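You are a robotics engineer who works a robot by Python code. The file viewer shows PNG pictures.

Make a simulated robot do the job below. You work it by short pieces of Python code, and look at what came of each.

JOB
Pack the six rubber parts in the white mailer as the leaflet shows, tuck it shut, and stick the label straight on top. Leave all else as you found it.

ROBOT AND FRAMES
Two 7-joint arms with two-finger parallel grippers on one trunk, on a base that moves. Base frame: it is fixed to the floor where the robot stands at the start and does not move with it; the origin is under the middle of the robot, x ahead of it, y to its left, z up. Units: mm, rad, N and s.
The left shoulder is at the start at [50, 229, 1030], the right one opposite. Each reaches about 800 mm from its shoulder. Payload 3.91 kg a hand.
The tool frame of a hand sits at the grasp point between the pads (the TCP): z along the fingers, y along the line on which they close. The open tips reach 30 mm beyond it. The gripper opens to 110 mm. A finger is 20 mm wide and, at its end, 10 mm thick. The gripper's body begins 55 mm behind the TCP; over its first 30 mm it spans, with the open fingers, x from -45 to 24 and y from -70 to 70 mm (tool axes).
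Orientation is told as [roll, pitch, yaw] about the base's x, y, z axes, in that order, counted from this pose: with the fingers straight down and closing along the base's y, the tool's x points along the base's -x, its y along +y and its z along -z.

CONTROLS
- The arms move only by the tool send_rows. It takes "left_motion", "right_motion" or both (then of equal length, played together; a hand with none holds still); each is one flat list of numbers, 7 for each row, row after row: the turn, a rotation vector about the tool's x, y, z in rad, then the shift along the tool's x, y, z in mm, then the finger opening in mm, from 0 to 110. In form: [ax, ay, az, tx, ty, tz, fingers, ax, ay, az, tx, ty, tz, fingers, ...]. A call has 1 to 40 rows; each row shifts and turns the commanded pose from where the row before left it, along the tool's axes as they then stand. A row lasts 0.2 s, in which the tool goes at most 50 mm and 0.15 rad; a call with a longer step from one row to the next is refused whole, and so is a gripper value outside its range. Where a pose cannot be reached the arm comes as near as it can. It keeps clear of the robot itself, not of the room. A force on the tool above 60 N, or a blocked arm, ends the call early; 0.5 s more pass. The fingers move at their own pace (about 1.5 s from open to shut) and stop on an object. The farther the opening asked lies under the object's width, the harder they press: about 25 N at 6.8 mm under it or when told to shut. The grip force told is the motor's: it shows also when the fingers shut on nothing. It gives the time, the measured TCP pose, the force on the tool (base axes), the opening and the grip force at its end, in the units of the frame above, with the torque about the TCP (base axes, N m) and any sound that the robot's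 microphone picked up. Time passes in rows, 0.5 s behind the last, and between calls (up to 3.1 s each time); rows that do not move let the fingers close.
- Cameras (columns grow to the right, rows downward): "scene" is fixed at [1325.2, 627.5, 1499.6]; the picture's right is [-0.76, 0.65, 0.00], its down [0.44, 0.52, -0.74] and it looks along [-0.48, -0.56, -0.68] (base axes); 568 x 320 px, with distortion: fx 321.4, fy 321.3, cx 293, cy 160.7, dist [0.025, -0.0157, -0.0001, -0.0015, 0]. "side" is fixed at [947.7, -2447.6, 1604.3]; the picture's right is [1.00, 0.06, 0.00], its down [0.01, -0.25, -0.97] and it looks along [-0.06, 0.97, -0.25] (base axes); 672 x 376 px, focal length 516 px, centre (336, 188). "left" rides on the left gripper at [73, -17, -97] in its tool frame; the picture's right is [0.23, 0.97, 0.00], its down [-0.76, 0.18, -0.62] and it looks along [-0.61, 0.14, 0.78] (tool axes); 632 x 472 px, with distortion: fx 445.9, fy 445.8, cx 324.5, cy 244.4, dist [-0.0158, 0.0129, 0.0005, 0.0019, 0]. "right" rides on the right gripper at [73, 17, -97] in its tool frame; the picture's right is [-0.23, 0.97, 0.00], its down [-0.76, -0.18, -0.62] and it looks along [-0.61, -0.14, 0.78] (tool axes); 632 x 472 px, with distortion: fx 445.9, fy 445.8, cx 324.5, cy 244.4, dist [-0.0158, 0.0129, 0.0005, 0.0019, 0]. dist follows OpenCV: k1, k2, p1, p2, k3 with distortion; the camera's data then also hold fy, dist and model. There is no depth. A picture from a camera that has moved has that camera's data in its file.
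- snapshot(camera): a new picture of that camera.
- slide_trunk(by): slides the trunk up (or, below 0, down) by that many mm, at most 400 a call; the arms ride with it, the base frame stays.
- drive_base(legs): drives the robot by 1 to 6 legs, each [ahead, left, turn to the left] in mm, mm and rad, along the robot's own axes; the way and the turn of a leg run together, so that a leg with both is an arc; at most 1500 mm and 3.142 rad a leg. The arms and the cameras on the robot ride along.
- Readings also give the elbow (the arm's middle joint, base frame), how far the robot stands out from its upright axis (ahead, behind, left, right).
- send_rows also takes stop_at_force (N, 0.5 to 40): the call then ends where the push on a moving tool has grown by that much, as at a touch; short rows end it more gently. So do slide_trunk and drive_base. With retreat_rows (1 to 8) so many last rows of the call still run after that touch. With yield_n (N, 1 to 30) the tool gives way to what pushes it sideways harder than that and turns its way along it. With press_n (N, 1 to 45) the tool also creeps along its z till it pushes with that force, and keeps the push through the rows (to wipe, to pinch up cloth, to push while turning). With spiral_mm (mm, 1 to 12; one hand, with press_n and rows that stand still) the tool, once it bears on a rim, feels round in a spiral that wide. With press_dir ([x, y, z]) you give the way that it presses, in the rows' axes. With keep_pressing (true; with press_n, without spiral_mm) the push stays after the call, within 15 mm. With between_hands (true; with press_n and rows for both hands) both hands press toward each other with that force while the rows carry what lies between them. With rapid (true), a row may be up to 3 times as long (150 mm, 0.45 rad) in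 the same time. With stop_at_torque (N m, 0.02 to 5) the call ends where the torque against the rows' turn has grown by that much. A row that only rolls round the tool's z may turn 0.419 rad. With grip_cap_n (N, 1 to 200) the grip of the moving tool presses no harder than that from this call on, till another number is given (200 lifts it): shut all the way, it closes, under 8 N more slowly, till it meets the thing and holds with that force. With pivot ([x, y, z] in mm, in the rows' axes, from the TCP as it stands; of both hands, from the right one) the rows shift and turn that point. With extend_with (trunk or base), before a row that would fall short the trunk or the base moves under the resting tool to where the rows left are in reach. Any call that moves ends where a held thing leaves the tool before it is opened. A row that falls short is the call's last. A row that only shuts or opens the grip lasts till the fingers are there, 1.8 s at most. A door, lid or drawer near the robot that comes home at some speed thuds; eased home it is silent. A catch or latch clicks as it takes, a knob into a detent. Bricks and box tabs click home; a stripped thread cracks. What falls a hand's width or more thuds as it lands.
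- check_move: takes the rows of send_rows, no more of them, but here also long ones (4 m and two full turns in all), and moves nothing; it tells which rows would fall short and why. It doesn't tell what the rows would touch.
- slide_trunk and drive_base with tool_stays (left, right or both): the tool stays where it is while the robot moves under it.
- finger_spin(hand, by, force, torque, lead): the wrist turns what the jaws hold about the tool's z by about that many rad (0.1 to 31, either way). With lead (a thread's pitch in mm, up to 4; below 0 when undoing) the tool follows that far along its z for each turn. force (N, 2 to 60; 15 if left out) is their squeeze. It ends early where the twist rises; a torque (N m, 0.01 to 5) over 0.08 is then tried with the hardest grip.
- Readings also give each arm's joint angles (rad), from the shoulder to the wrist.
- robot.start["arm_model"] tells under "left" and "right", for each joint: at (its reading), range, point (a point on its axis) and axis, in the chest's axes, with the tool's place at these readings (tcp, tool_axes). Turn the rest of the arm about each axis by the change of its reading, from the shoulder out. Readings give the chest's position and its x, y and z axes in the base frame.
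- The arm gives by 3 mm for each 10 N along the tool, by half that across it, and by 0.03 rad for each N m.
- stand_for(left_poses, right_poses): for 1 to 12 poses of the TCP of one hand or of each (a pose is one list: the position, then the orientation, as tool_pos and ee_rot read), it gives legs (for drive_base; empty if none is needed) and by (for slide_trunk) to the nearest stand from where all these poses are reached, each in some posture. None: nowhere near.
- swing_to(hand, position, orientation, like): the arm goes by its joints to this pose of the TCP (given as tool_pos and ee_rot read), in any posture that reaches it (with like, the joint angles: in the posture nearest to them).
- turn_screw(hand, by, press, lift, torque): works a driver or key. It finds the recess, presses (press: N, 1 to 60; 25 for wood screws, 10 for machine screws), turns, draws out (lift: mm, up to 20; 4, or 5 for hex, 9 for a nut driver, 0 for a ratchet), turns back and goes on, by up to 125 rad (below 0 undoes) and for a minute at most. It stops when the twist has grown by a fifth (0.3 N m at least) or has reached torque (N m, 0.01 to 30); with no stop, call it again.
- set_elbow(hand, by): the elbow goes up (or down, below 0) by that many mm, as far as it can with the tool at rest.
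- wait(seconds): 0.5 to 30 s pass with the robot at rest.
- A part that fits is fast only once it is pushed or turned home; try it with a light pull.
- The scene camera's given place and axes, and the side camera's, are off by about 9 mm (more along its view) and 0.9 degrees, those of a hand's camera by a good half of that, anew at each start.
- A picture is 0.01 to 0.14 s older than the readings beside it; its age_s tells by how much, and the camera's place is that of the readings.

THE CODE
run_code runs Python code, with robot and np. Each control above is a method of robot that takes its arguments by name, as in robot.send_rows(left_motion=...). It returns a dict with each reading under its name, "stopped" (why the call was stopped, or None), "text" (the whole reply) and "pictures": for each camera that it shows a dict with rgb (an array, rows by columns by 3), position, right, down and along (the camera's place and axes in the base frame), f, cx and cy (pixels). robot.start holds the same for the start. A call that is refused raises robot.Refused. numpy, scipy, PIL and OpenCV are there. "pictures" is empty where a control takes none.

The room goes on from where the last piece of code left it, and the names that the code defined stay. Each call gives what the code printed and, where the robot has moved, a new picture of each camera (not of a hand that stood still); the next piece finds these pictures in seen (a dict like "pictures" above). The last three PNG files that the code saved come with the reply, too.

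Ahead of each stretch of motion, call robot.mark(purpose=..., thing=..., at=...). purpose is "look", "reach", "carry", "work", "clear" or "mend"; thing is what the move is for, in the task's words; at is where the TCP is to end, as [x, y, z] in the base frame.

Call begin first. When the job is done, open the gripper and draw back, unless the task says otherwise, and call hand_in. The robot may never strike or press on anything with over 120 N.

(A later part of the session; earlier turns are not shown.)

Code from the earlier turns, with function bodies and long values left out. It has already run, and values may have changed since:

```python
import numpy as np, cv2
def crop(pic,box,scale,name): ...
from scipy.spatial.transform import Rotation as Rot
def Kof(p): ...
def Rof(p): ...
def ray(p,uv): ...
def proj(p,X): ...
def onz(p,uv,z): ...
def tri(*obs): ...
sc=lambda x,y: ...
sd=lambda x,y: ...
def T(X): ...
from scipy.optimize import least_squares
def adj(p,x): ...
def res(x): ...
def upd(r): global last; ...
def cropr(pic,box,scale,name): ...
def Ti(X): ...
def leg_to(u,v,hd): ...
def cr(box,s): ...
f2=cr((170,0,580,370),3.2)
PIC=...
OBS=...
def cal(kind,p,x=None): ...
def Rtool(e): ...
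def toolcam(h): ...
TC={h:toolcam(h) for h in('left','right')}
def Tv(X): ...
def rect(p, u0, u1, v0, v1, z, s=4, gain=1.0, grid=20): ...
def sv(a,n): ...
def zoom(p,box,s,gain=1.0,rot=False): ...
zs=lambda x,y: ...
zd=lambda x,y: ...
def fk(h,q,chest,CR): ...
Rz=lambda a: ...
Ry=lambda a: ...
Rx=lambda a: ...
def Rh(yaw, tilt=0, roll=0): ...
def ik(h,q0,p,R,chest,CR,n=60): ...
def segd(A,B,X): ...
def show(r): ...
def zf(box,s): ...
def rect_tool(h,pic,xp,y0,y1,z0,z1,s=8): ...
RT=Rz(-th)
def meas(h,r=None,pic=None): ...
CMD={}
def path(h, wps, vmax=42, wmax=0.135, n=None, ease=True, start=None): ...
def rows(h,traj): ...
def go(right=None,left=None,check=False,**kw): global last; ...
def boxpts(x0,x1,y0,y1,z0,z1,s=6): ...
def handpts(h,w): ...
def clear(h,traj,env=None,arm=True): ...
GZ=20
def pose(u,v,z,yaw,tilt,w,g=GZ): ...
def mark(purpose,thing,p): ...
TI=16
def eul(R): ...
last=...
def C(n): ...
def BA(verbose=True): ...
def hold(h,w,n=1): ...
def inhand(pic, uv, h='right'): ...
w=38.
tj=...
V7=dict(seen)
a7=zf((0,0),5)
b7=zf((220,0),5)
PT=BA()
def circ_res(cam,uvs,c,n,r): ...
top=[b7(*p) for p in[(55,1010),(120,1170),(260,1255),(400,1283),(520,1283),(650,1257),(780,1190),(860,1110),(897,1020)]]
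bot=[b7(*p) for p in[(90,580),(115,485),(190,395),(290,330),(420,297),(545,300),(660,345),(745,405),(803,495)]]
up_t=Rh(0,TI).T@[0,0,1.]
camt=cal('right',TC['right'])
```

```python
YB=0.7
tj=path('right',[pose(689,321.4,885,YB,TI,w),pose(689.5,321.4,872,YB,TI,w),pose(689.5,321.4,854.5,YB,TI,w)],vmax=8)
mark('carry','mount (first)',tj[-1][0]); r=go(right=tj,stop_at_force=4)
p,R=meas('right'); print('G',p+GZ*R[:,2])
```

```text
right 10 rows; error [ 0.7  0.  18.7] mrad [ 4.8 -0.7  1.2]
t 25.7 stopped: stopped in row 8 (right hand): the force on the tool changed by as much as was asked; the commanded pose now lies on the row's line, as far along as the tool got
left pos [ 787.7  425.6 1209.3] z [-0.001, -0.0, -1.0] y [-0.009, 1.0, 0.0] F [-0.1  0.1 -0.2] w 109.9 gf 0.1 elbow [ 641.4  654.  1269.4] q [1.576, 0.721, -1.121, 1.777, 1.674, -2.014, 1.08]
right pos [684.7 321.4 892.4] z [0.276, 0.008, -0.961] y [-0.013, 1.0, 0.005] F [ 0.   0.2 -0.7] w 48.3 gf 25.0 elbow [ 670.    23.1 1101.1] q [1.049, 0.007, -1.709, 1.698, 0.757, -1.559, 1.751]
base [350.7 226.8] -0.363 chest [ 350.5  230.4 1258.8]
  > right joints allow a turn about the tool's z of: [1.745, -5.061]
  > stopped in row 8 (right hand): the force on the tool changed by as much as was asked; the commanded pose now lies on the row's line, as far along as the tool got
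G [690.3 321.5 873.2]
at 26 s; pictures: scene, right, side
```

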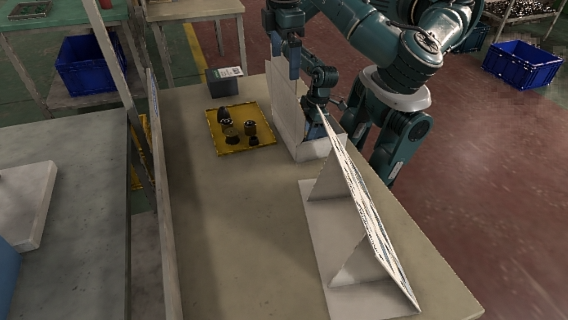

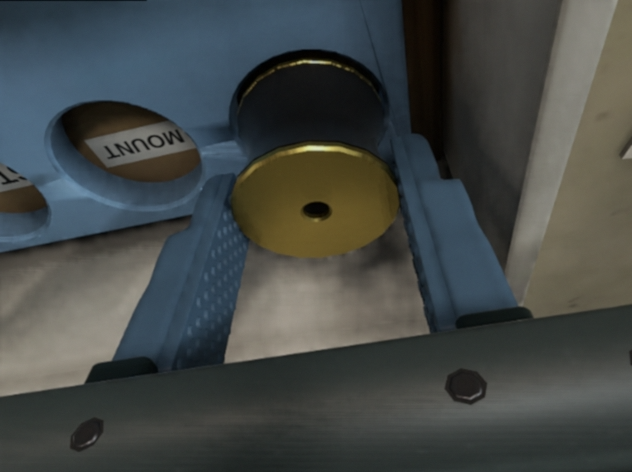

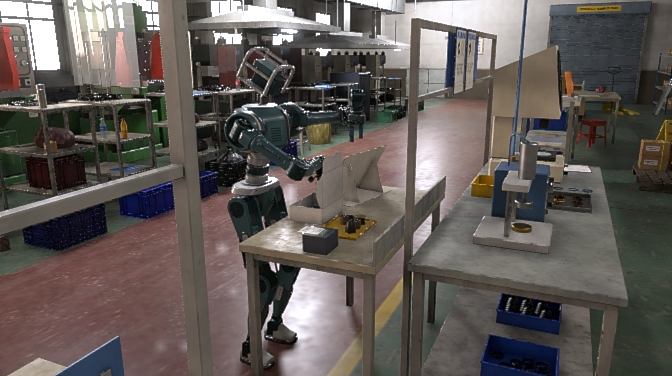

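```python
V8=dict(seen); PIC['R8']=('right',V8['right'])
print(last['text'])
a=rect(C('R8'),640,740,220,380,838.3,9,1.5,10)
def drawc(a,u1,v1,s,u,v,r,col): cv2.circle(a,(int((v1-v)*s),int((u1-u)*s)),int(r*s),col,1)
drawc(a,740,380,9,686.9,321.8,26.5,(255,0,255)); drawc(a,740,380,9,687.7,254,26.5,(255,0,255))
sv(a,'a.png'); sv(zoom(V8['right'],(200,20,460,200),5,1.7),'b.png')
print(T(C('R8')['position'])-meas('right')[1]@camt['position']-meas('right')[0])
```

```text
time_s: 25.7
left_tool_pos: [888.3, 111.9, 1209.3]
left_ee_rot: [0.0, 0.001, -0.361]
left_contact_force: [-0.1, 0.1, -0.2]
left_wrist_torque: [-0.05, 0.02, -0.02]
left_gripper_width: 109.9
left_gripper_force: 0.1
left_joint angles: [1.576, 0.721, -1.121, 1.777, 1.674, -2.014, 1.08]
left_elbow: [834.5, 377.8, 1269.4]
right_tool_pos: [754.6, 52.0, 892.4]
right_ee_rot: [0.005, -0.28, -0.358]
right_contact_force: [0.1, 0.2, -0.7]
right_wrist_torque: [-0.01, -0.03, 0.02]
right_gripper_width: 48.3
right_gripper_force: 25.0
right_joint angles: [1.049, 0.007, -1.709, 1.698, 0.757, -1.559, 1.751]
right_elbow: [633.0, -220.7, 1101.1]
right joints allow a turn about the tool's z of: [1.745, -5.061]
trunk travel left (down, up): [-479.0, 24.0]
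robot x, y, heading: [409.0, 84.6, -0.363]
stands out: [486.0, 295.0, 491.0, 295.0]
chest position: [410.1, 88.1, 1258.8]
chest axes: [[0.9361, -0.3519, 0.0001], [0.3519, 0.9361, 0.0], [-0.0001, 0.0, 1.0]]
stopped in row 8 (right hand): the force on the tool changed by as much as was asked; the commanded pose now lies on the row's line, as far along as the tool got
[ 1.2  1.9 -1. ]
at 26 s; pictures: a.png, b.png
```

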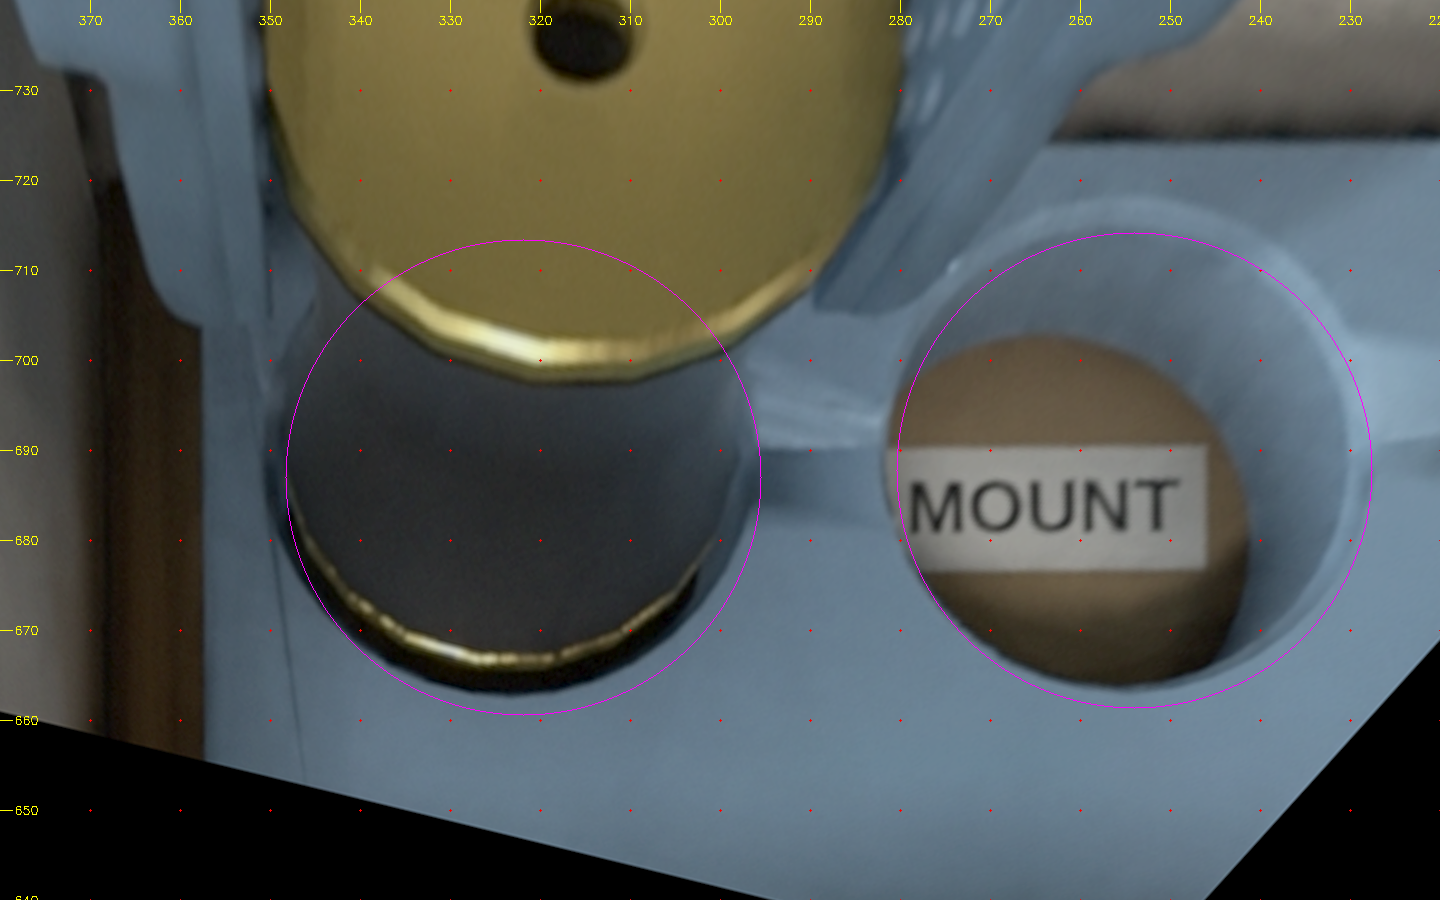

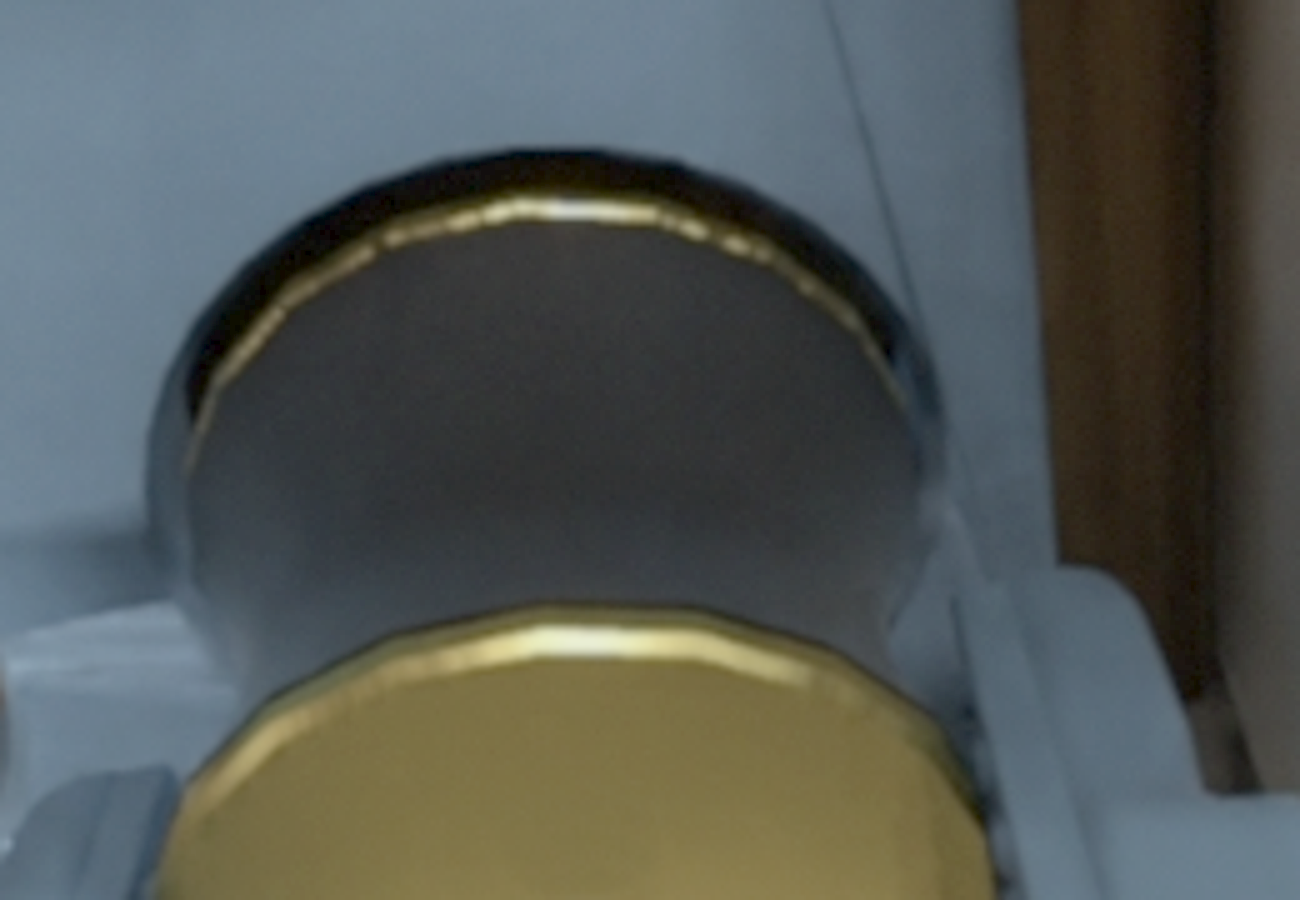

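```python
CMD['right'][1]=Rh(YB,TI); CMD['right'][0]=pose(689.8,321.5,873.2,YB,TI,w)[0]
tj=path('right',[pose(690.5,321.1,871,YB,TI,w),pose(690.5,321.1,854.5,YB,TI,w)],vmax=4)
mark('work','mount (first), press into its pocket',tj[-1][0]); r=go(right=tj,stop_at_force=12)
p,R=meas('right'); print('G',p+GZ*R[:,2], r['right_wrist_torque'])
```

```text
right 7 rows; error [ 0.3 -0.6  4.9] mrad [-0.9 -4.8 -0.5]
t 27.3 stopped: None
left pos [ 787.4  425.3 1209.4] z [-0.001, -0.0, -1.0] y [-0.009, 1.0, 0.0] F [0.4 0.6 0.5] w 109.9 gf 0.0 elbow [ 641.4  654.  1269.4] q [1.574, 0.721, -1.121, 1.777, 1.674, -2.012, 1.08]
right pos [685.3 320.4 878.6] z [0.28, 0.002, -0.96] y [-0.012, 1.0, -0.001] F [-0.1 -1.7 10.9] w 48.3 gf 24.8 elbow [ 667.3   23.4 1096. ] q [1.026, 0.002, -1.726, 1.663, 0.733, -1.536, 1.742]
base [350.7 226.8] -0.363 chest [ 350.   230.3 1259. ]
  > right joints allow a turn about the tool's z of: [1.745, -5.061]
G [690.9 320.5 859.4] [-0.2, 0.15, -0.04]
at 27 s; pictures: scene, right, side
```

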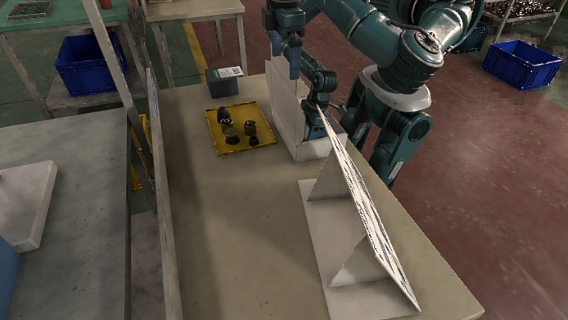

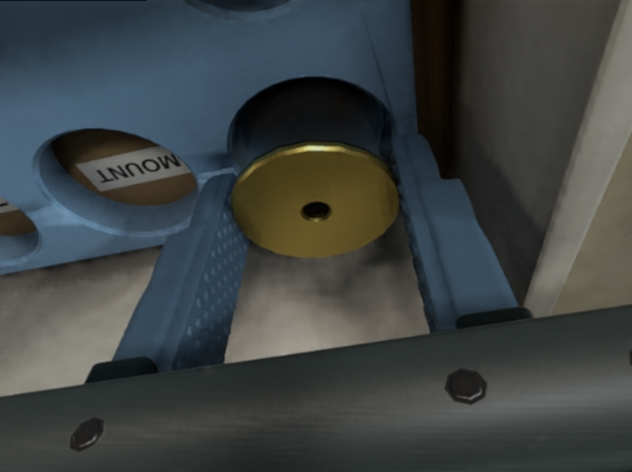

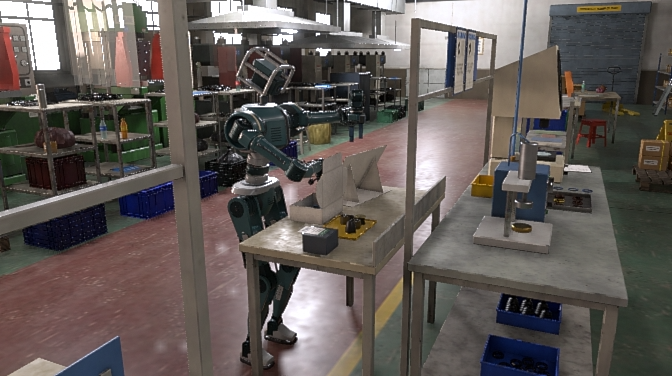

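```python
V9=dict(seen); PIC['R9']=('right',V9['right'])
tj=path('right',[pose(690.5,321.1,851.5,YB,TI,w)],vmax=2)
mark('work','mount (first), press into its pocket',tj[-1][0]); r=go(right=tj)
p,R=meas('right'); print('G',p+GZ*R[:,2], r['right_wrist_torque'])
```

```text
right 4 rows; error [ 0.3 -0.6  7.9] mrad [-0.9 -4.8 -0.5]
t 28.2 stopped: None
left pos [ 786.6  427.  1209.4] z [0.001, 0.0, -1.0] y [-0.009, 1.0, -0.0] F [ 0.   0.8 -0.1] w 109.9 gf 0.1 elbow [ 641.4  654.  1269.4] q [1.574, 0.721, -1.121, 1.777, 1.674, -2.012, 1.08]
right pos [685.3 320.4 878.6] z [0.28, 0.002, -0.96] y [-0.012, 1.0, -0.001] F [ 0.2 -3.3 17.5] w 48.3 gf 24.4 elbow [ 666.1   22.8 1097.9] q [1.025, 0.002, -1.724, 1.662, 0.733, -1.536, 1.74]
base [350.7 226.8] -0.363 chest [ 350.   230.7 1257.5]
  > right joints allow a turn about the tool's z of: [1.745, -5.061]
G [690.9 320.5 859.4] [-0.17, 0.18, 0.02]
at 28 s; pictures: scene, side
```

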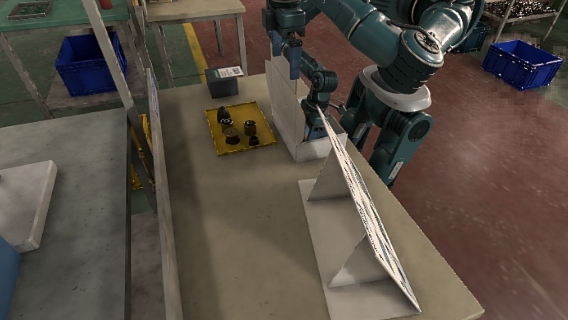

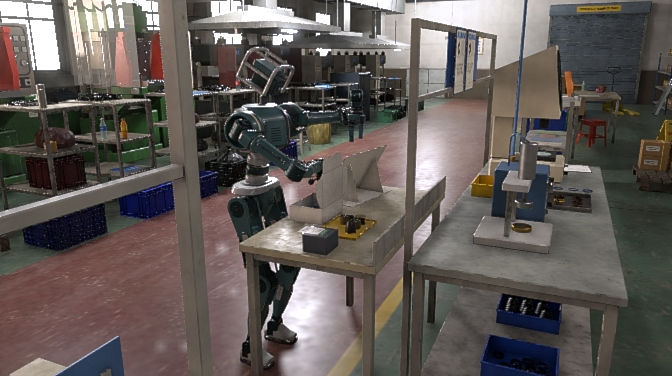

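```python
def seq(h,*parts):
    # parts: ('p',wps,kwargs) curve, or ('g',w) a row that only moves the fingers
    cur=tuple(CMD[h]); out=[]
    for pt in parts:
        if pt[0]=='g': t=[(cur[0],cur[1],float(pt[1]))]*(pt[2] if len(pt)>2 else 1)
        else: t=path(h,pt[1],start=cur,**(pt[2] if len(pt)>2 else {}))
        out+=t; cur=out[-1]
    return out
tj=seq('right',('p',[pose(690.5,321,859,YB,TI,38)],dict(n=1)),('g',54),
 ('p',[pose(690,321,880,YB,TI,54),pose(678,312,925,YB,TI,54),pose(650,170,945,2,TI,58),pose(680,20,950,16,TI,62),pose(775,-8,950,44,TI,64),pose(865,110,938,60,TI,64),pose(900,200,905,62,TI,64)]))
clear('right',tj); r=go(right=tj,check=True)
for p,R,w_ in tj: print(p+GZ*R[:,2],end=' ')
```

```text
clearances<40: {('fing', 'lid'): (30.7, 1), ('fing', 'walls'): (4.0, 2), ('body', 'lid'): (22.1, 1), ('body', 'walls'): (26.5, 1), ('cam', 'walls'): (30.9, 0)} ikerr 0.0001 q [1.31, 0.34, -1.65, 1.27, 1.41, -1.07, -0.13] elbow [ 691.3  -79.9 1178.3]
23 rows; every row is in reach
[690.5 321.  859. ] [690.5 321.  859. ] [690.4 321.  869.2] [687.  319.4 899.3] [672.8 301.7 930.4] [661.8 262.6 938. ] [654.5 222.2 941.8] [650.3 181.2 944.4] [651.4 140.1 946.4] [656.3  99.3 948. ] [664.4  59.2 949.2] [678.4  22.  950. ] [699.7   7.4 950. ] [724.3  -1.  950. ] [751.3  -6.4 950. ] [783.1  -6.2 949.9] [813.1  21.1 947.8] [835.7  55.6 944.6] [855.5  91.7 940.6] [873.9 128.1 934. ] [888.9 164.3 921. ] [897.6 191.  909.1] [900. 200. 905.]
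at 28 s; pictures: scene, side
```

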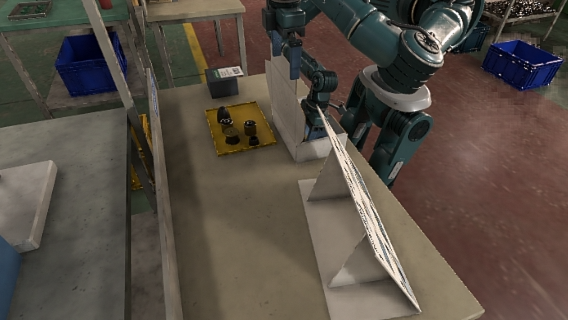

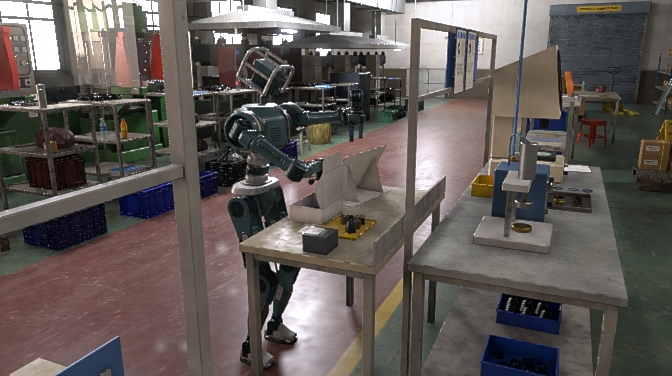

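```python
tj=seq('right',('p',[pose(690.5,321,859,YB,TI,38)],dict(n=1)),('g',54),('p',[pose(690,321,880,YB,TI,54),pose(682,318,912,YB,TI,54)],dict(vmax=30)))
mark('clear','mount (first)',tj[-1][0]); r=go(right=tj)
V10=robot.snapshot(camera='right')['pictures']['right']; sv(zoom(V10,(0,0,632,472),2,1.3),'a.png')
tj=path('right',[pose(668,280,938,YB,TI,55),pose(652,160,946,2,TI,58),pose(680,20,950,16,TI,62),pose(775,-8,950,44,TI,64),pose(865,110,938,60,TI,64),pose(901,203,900,62,TI,64)])
clear('right',tj)
if not r['stopped']:
    mark('reach','mount (second)',tj[-1][0]); r=go(right=tj)
```

```text
right 6 rows; error [ 0.2 -0.4 -1. ] mrad [-0.9 -4.8 -0.5]
t 30.0 stopped: None
left pos [ 788.2  425.6 1210.1] z [-0.001, -0.0, -1.0] y [-0.009, 1.0, 0.0] F [-0.9  0.1 -0.3] w 109.9 gf 0.1 elbow [ 641.4  654.  1269.4] q [1.574, 0.721, -1.121, 1.777, 1.672, -2.012, 1.08]
right pos [676.7 317.5 930.2] z [0.28, 0.002, -0.96] y [-0.012, 1.0, -0.001] F [-0.1  0.6  0.2] w 54.4 gf 0.1 elbow [ 676.7   22.3 1115.8] q [1.093, 0.01, -1.655, 1.792, 0.808, -1.658, 1.777]
base [350.7 226.8] -0.363 chest [ 349.7  230.9 1261. ]
  > right joints allow a turn about the tool's z of: [1.745, -5.061]
clearances<40: {('fing', 'walls'): (20.5, 0), ('body', 'lid'): (33.7, 0), ('fing', 'lid'): (39.4, 10)} ikerr 0.0001 q [1.3, 0.32, -1.66, 1.24, 1.42, -1.05, -0.14] elbow [ 691.6  -74.6 1178.9]
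right 20 rows; error [-0.4  1.3 -0.9] mrad [ 0.2 -1.2 -0.4]
t 34.4 stopped: None
left pos [ 788.4  425.6 1210.2] z [-0.001, -0.0, -1.0] y [-0.009, 1.0, 0.0] F [-0.5 -0.2 -0.2] w 109.9 gf 0.2 elbow [ 641.4  654.  1269.4] q [1.578, 0.719, -1.119, 1.775, 1.676, -2.016, 1.08]
right pos [898.1 199.4 918.3] z [0.131, 0.244, -0.961] y [-0.883, 0.47, -0.001] F [ 0.1  1.1 -0.1] w 63.4 gf 0.0 elbow [ 691.2  -74.1 1175.9] q [1.3, 0.326, -1.651, 1.25, 1.408, -1.056, -0.126]
base [350.7 226.8] -0.363 chest [ 350.1  231.6 1258. ]
  > right joints allow a turn about the tool's z of: [3.142, -2.793]
at 34 s; pictures: scene, right, side, a.png
```

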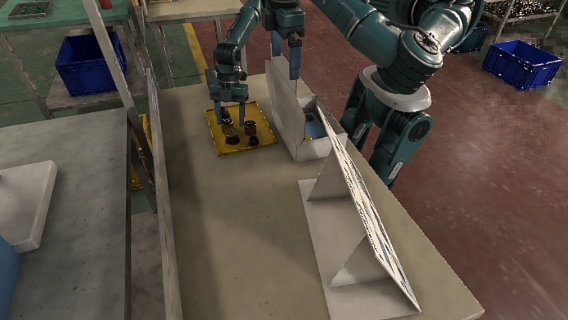

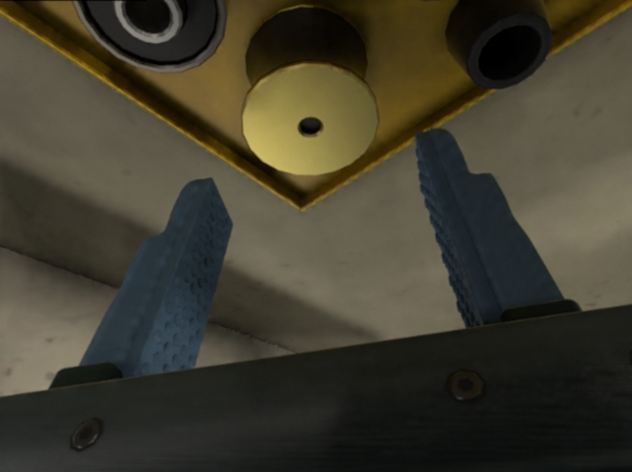

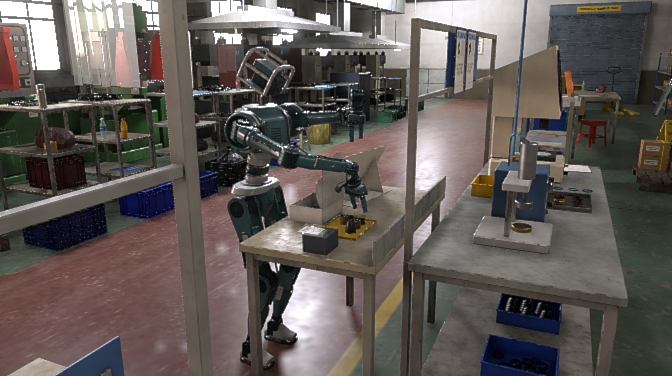

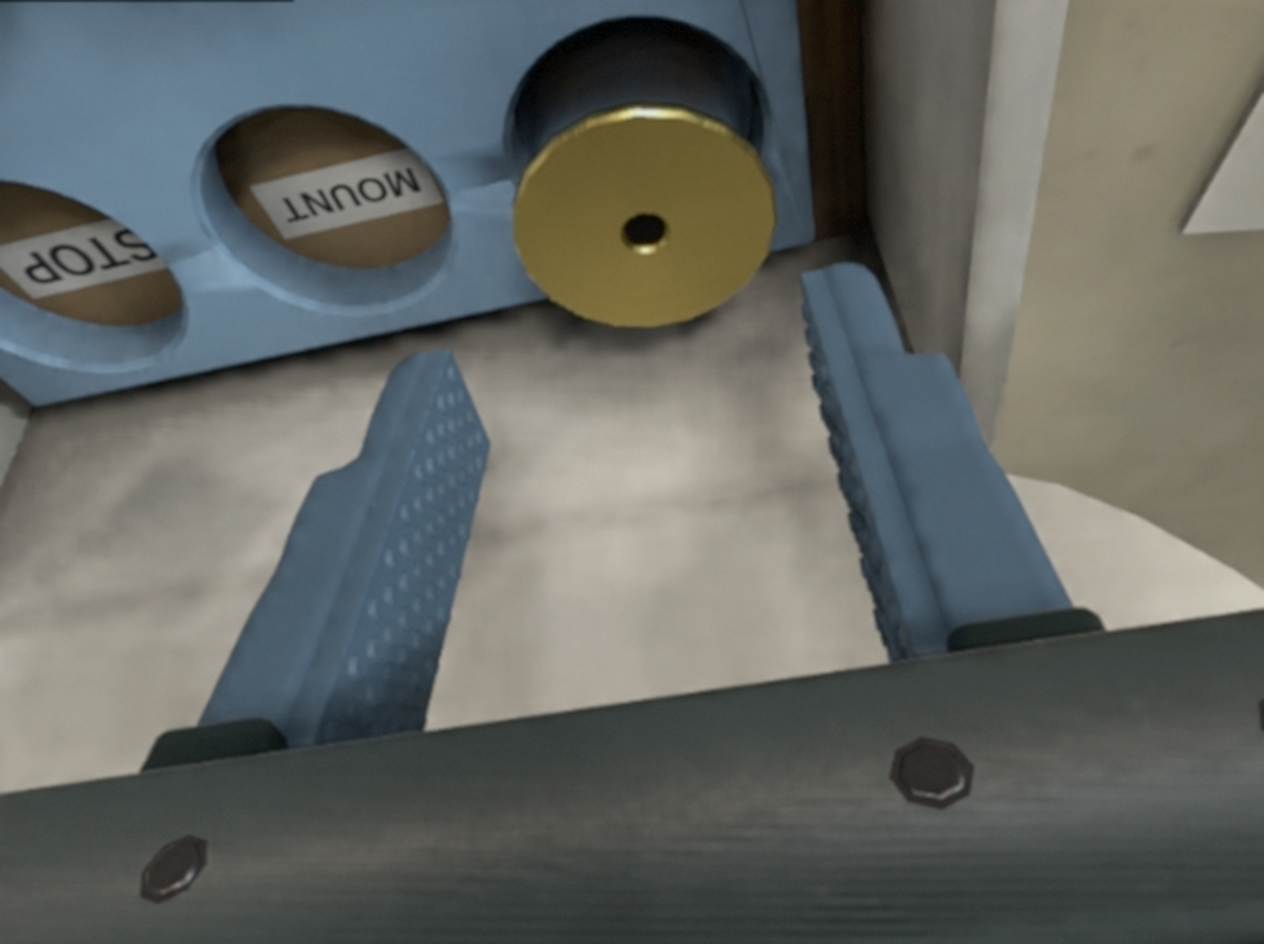

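```python
V11=dict(seen); PIC['R11']=('right',V11['right']); PIC['R10']=('right',V10)
print(T(onz(C('R11'),(310.3,126.5),864.3)), T(onz(C('R10'),(644/2-.5,234/2-.5),866)))
sv(zoom(V11['right'],(420,0,580,110),7,1.7),'a.png')
tj=seq('right',('p',[pose(903,206.2,857.5,62,TI,62)],dict(vmax=25)),('g',38))
mark('reach','mount (second)',tj[-1][0]); r=go(right=tj)
```

```text
[900.2 206.  864.3] [688.1 322.1 866. ]
right 5 rows; error [-1.5  0.4  0.3] mrad [ 1.1  0.5 -1.8]
t 35.9 stopped: None
left pos [ 788.3  425.7 1210.1] z [-0.001, -0.0, -1.0] y [-0.009, 1.0, 0.0] F [ 0.8  0.4 -0.7] w 109.9 gf 0.0 elbow [ 642.3  654.5 1268.5] q [1.578, 0.719, -1.119, 1.775, 1.676, -2.016, 1.08]
right pos [898.9 201.7 877. ] z [0.129, 0.244, -0.961] y [-0.882, 0.471, 0.001] F [0.5 0.5 0.3] w 49.0 gf 24.9 elbow [ 686.8  -57.1 1152.1] q [1.222, 0.279, -1.658, 1.143, 1.381, -0.993, -0.175]
base [350.7 226.8] -0.363 chest [ 350.2  231.5 1258. ]
  > right joints allow a turn about the tool's z of: [3.316, -2.793]
at 36 s; pictures: scene, right, side, a.png
```

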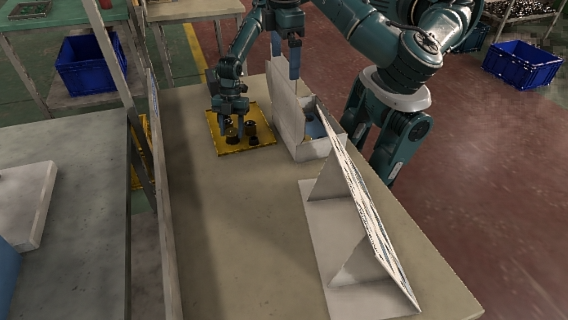

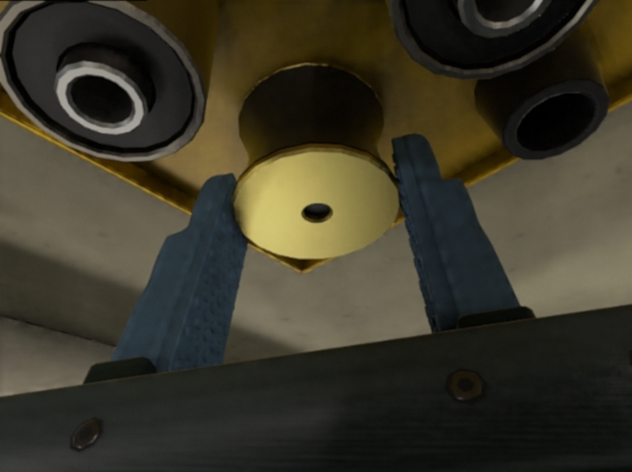

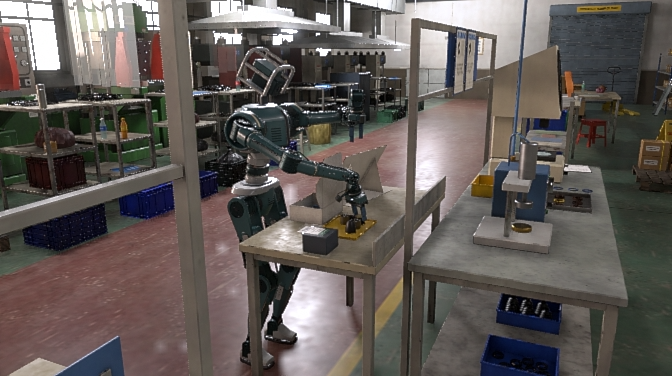

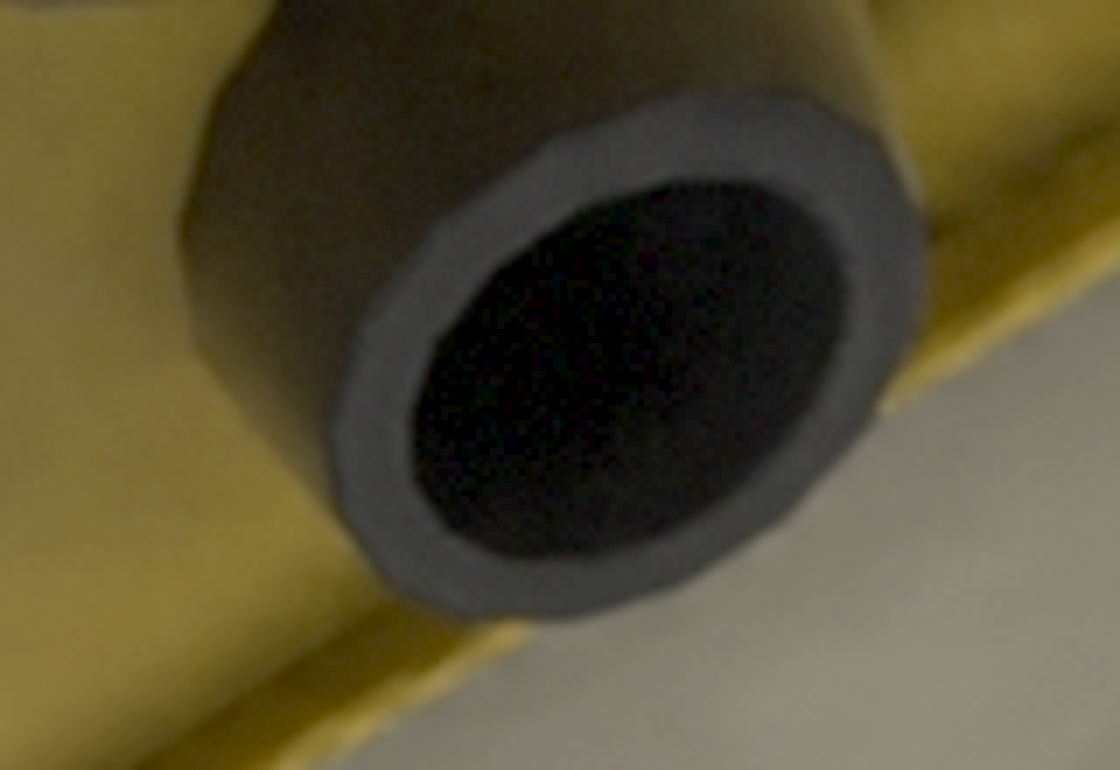

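```python
V12=dict(seen); PIC['R12']=('right',V12['right'])
w=38.
tj=path('right',[pose(902,204,885,62,TI,w),pose(888,170,932,61,TI,w),pose(850,85,952,57,TI,w),pose(772,-8,962,42,TI,w),pose(680,20,966,14,TI,w),pose(655,150,960,1,TI,w),pose(680,245,925,YB,TI,w),pose(691,253.4,880,YB,TI,w)])
clear('right',tj)
for p,R,w_ in tj: print(p+GZ*R[:,2],end=' ')
mark('carry','mount (second)',tj[-1][0]); r=go(right=tj)
```

```text
clearances<40: {('body', 'lid'): (21.6, 19), ('fing', 'lid'): (30.3, 19)} ikerr 0.0001 q [1.1, 0.22, -1.74, 1.92, 0.77, -1.55, 1.77] elbow [ 674.8  -43.2 1115.6]
[902.8 205.8 868. ] [900.2 199.7 898.5] [889.7 174.2 929.5] [874.8 137.5 942.9] [857.9  99.6 949.8] [837.3  63.4 954.7] [814.6  28.3 958. ] [786.4  -2.4 960.9] [754.3  -7.2 963.1] [726.9  -2.3 964.4] [702.1   5.8 965.5] [680.8  19.1 966. ] [667.   54.5 965.1] [659.4  95.4 963.4] [655.3 136.8 961. ] [657.9 178.2 955.7] [667.8 217.3 944.3] [681.8 247.  920.2] [688.9 253.  890.3] [691.  253.4 880. ] right 20 rows; error [ 1.5 -1.1  0.3] mrad [-1.   4.2  5.5]
t 40.3 stopped: None
left pos [ 788.3  425.8 1210. ] z [-0.001, -0.0, -1.0] y [-0.009, 1.0, 0.0] F [-0.2 -0.2  0. ] w 109.9 gf 0.0 elbow [ 641.4  652.3 1268.7] q [1.578, 0.719, -1.119, 1.775, 1.676, -2.016, 1.08]
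right pos [687.  252.2 899.5] z [0.272, 0.004, -0.962] y [-0.018, 1.0, -0.001] F [-0.5  0.5 -1.1] w 49.0 gf 25.2 elbow [ 675.   -44.3 1112.9] q [1.094, 0.223, -1.733, 1.916, 0.77, -1.543, 1.761]
base [350.7 226.8] -0.363 chest [ 350.1  231.6 1258.3]
  > right joints allow a turn about the tool's z of: [2.094, -5.411]
at 40 s; pictures: scene, right, side
```

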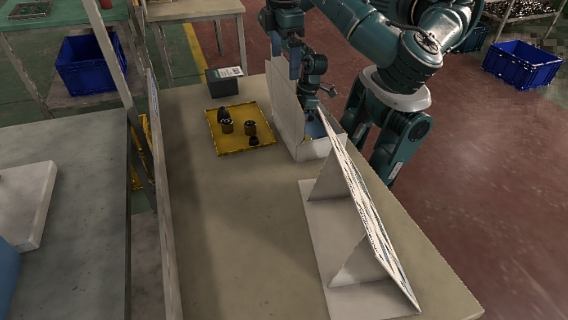

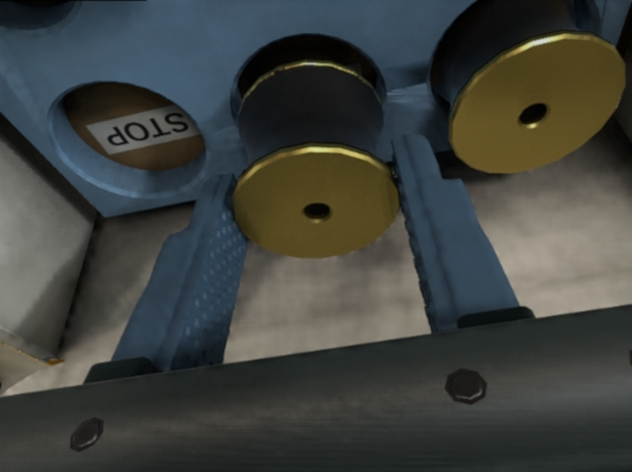

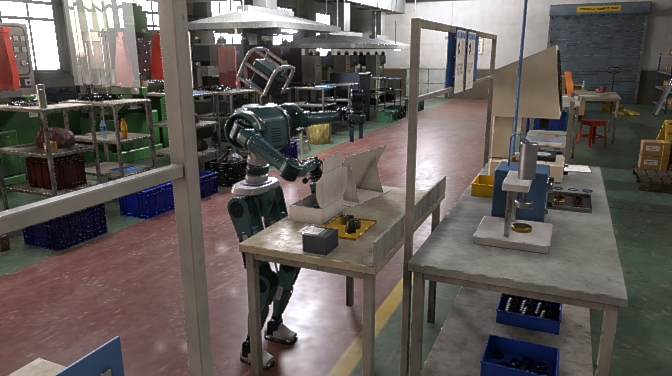

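```python
V13=dict(seen); PIC['R13']=('right',V13['right'])
def campose(pic,p,R,h='right'):
    q=dict(cal(h,TC[h])); Rb=RT.T@R; q['position']=Ti(p)+Rb@q['position']; q['right'],q['down'],q['along']=Rof(q)@Rb.T; q['rgb']=pic['rgb']; return q
def aim(pic,off,r,z=840,span=(45,80),s=9,name='a.png'):
    p=CMD['right'][0]; R=meas('right')[1]; G=p+GZ*R[:,2]; c=G[:2]+off
    u1,v1=round(c[0]+span[0]),round(c[1]+span[1]); a=rect(campose(pic,p,R),u1-2*span[0],u1,v1-2*span[1],v1,z,s,1.6,10)
    drawc(a,u1,v1,s,c[0],c[1],r,(255,0,255)); drawc(a,u1,v1,s,c[0],c[1],r+2.5,(0,255,0)); sv(a,name); print('footprint centre',c)
aim(V13['right'],np.array([-2.5,0.1]),24.5)
```

```text
footprint centre [688.4 253.5]
at 40 s; pictures: a.png
```

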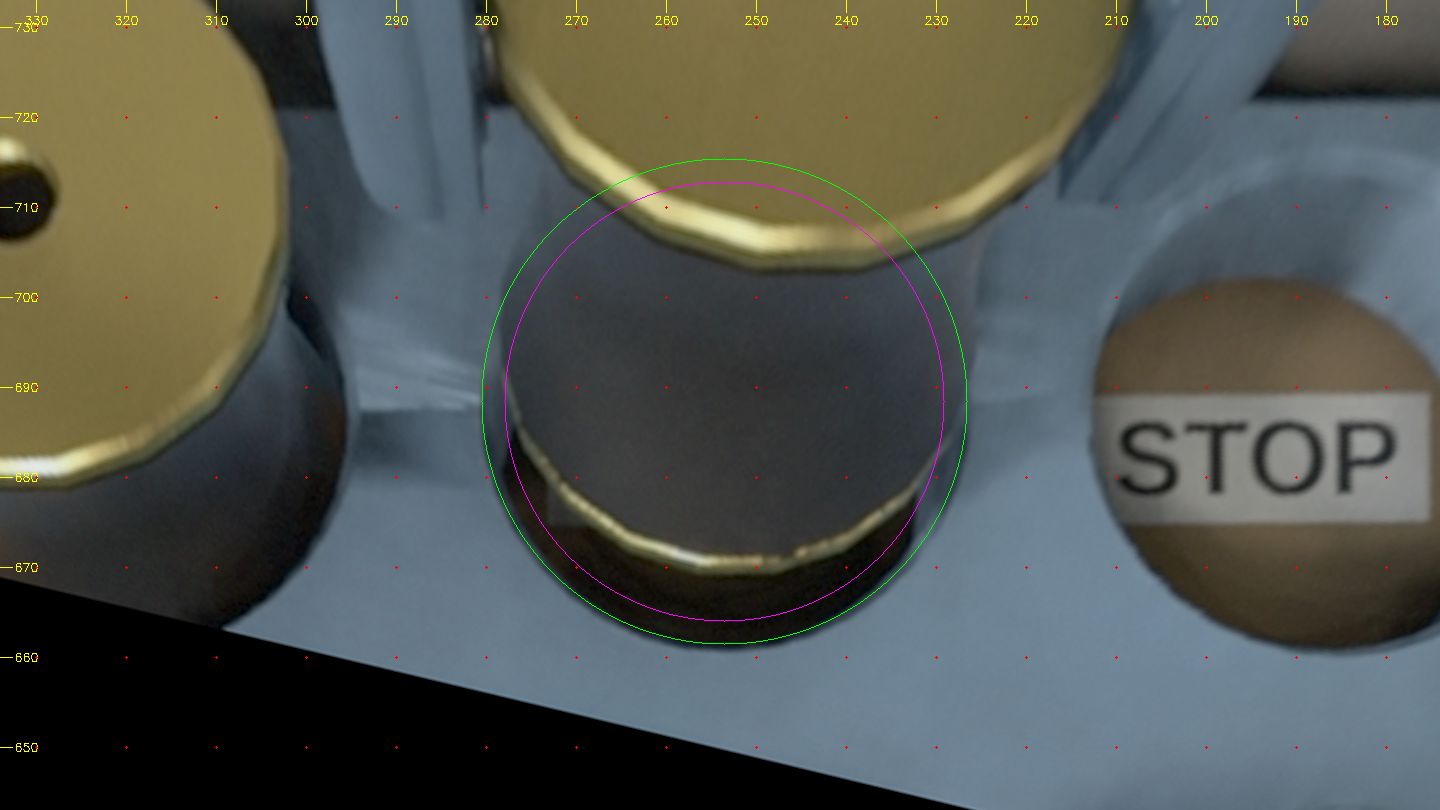

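```python
tj=path('right',[pose(691,253.3,854,YB,TI,w)],vmax=5)
mark('work','mount (second), press into its pocket',tj[-1][0]); r=go(right=tj,stop_at_force=14)
p,R=meas('right'); print('G',p+GZ*R[:,2], r['right_wrist_torque'])
```

```text
right 8 rows; error [1. 0. 5.] mrad [-0.9 -1.8 -3.5]
t 42.7 stopped: stopped in row 8 (right hand): the force on the tool changed by as much as was asked; the commanded pose now lies on the row's line, as far along as the tool got
left pos [ 788.2  425.8 1210.2] z [-0.001, -0.0, -1.0] y [-0.009, 1.0, 0.0] F [-0.4 -0.1  0.7] w 109.9 gf 0.0 elbow [ 641.4  652.3 1268.7] q [1.574, 0.721, -1.121, 1.777, 1.672, -2.012, 1.08]
right pos [686.5 253.3 878.2] z [0.277, 0.001, -0.961] y [-0.009, 1.0, -0.001] F [-0.3 -1.1  0.7] w 49.0 gf 25.0 elbow [ 669.4  -37.8 1107.8] q [1.066, 0.215, -1.768, 1.869, 0.728, -1.501, 1.77]
base [350.7 226.9] -0.363 chest [ 350.5  230.8 1260.4]
  > right joints allow a turn about the tool's z of: [2.094, -5.411]
  > stopped in row 8 (right hand): the force on the tool changed by as much as was asked; the commanded pose now lies on the row's line, as far along as the tool got
G [692.  253.3 859. ] [-0.01, -0.02, -0.02]
at 43 s; pictures: scene, right, side
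```

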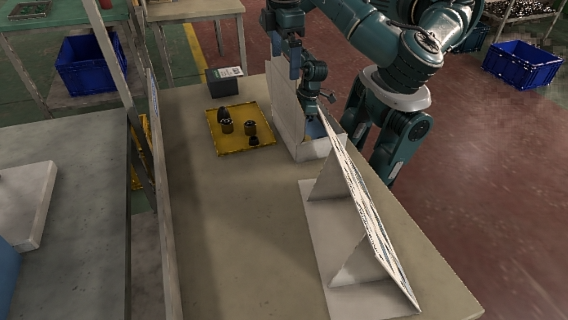

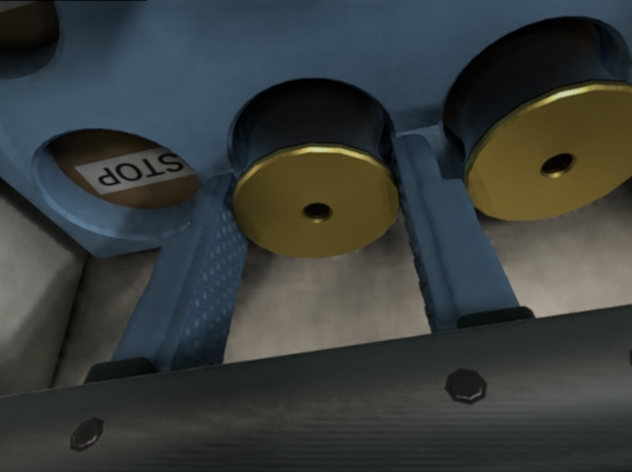

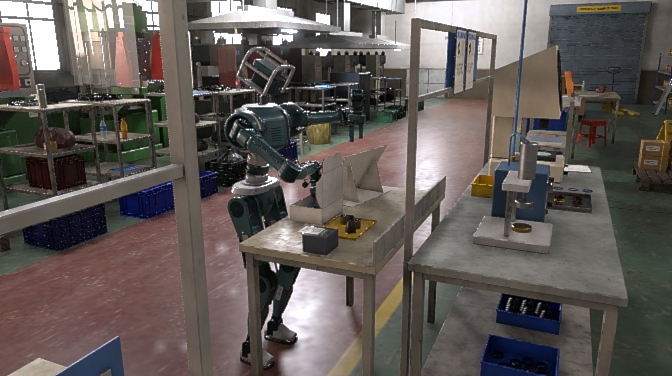

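```python
CMD['right']=list(pose(691,253.3,859,YB,TI,38))
tj=seq('right',('g',54.5),('p',[pose(691,253.3,880,YB,TI,54.5),pose(683,250,912,YB,TI,54.5)],dict(vmax=30)))
mark('clear','mount (second)',tj[-1][0]); r=go(right=tj)
V14=robot.snapshot(camera='right')['pictures']['right']; sv(zoom(V14,(0,0,632,300),2,1.3),'a.png')
tj=path('right',[pose(664,190,942,2,TI,56),pose(680,25,950,16,TI,62),pose(775,-8,950,42,TI,66),pose(870,45,940,55,TI,68),pose(903,77,910,58,TI,68)])
clear('right',tj)
if not r['stopped']:
    mark('reach','bump stop',tj[-1][0]); r=go(right=tj)
```

```text
right 5 rows; error [-0.2  0.5 -0.9] mrad [-0.9 -1.8 -4.5]
t 44.6 stopped: None
left pos [ 788.2  425.7 1210.1] z [-0.001, -0.0, -1.0] y [-0.009, 1.0, 0.0] F [-0.5  0.5  0.3] w 109.9 gf 0.1 elbow [ 641.4  652.3 1268.7] q [1.574, 0.721, -1.121, 1.777, 1.672, -2.012, 1.08]
right pos [677.3 250.5 930.3] z [0.277, 0.001, -0.961] y [-0.008, 1.0, -0.001] F [ 0.2  0.2 -0.8] w 54.6 gf 0.0 elbow [ 679.   -44.6 1127. ] q [1.122, 0.23, -1.688, 2.002, 0.81, -1.625, 1.796]
base [350.7 226.8] -0.363 chest [ 350.6  230.7 1260.5]
  > right joints allow a turn about the tool's z of: [2.094, -5.411]
clearances<40: {('body', 'lid'): (32.9, 0), ('fing', 'walls'): (32.8, 2), ('fing', 'lid'): (38.7, 9)} ikerr 0.0001 q [1.34, 0.64, -1.69, 1.4, 1.49, -1.02, -0.24] elbow [ 657.7 -164.3 1198.2]
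right 16 rows; error [-0.8  1.5 -0.3] mrad [ 0.3  0.9 -0. ]
t 48.4 stopped: None
left pos [ 788.2  425.6 1210.1] z [-0.001, -0.0, -1.0] y [-0.009, 1.0, 0.0] F [-0.1 -1.4 -0.5] w 109.9 gf 0.1 elbow [ 641.4  652.3 1268.7] q [1.574, 0.721, -1.121, 1.777, 1.672, -2.012, 1.08]
right pos [899.3  73.8 928.9] z [0.145, 0.234, -0.961] y [-0.848, 0.53, 0.001] F [ 1.  -0.1 -0.2] w 68.0 gf 0.1 elbow [ 655.8 -162.7 1198.1] q [1.332, 0.641, -1.674, 1.398, 1.489, -1.025, -0.241]
base [350.7 226.8] -0.363 chest [ 350.6  230.7 1260.3]
  > right joints allow a turn about the tool's z of: [3.142, -2.618]
at 48 s; pictures: scene, right, side, a.png
```

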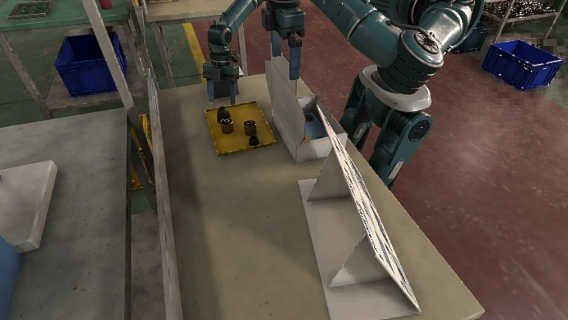

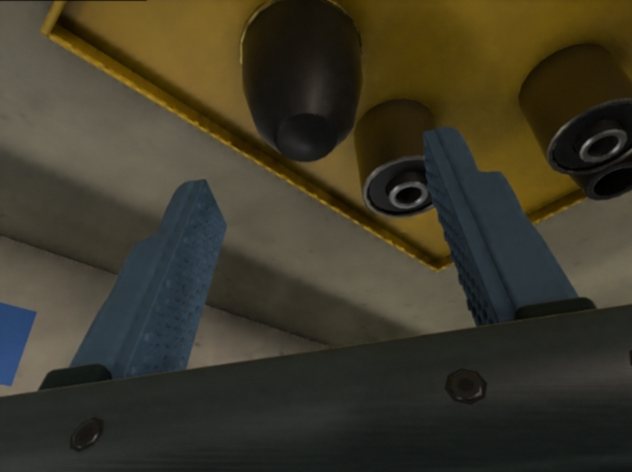

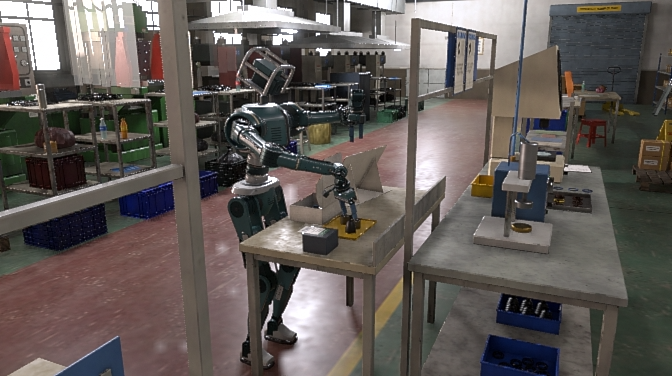

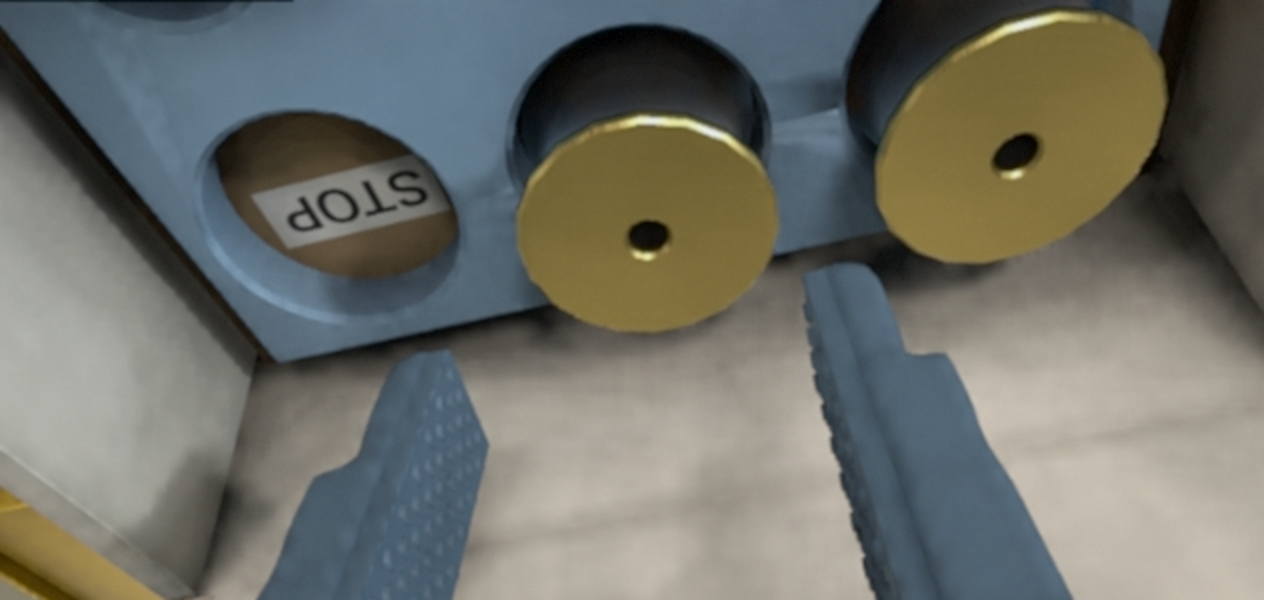

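```python
V15=dict(seen); PIC['R15']=('right',V15['right']); PIC['R14']=('right',V14)
cc=campose(V15['right'],CMD['right'][0],meas('right')[1])
sv(np.hstack([rect(cc,865,945,40,120,827.5,8,1.8,10),rect(cc,865,945,40,120,882,8,1.8,10)]),'a.png')
print(T(onz(cc,(407,194),868)),T(onz(cc,(604,144),868)))
```

```text
[906.4 140.2 868. ] [833.8 176.6 868. ]
at 48 s; pictures: a.png
```

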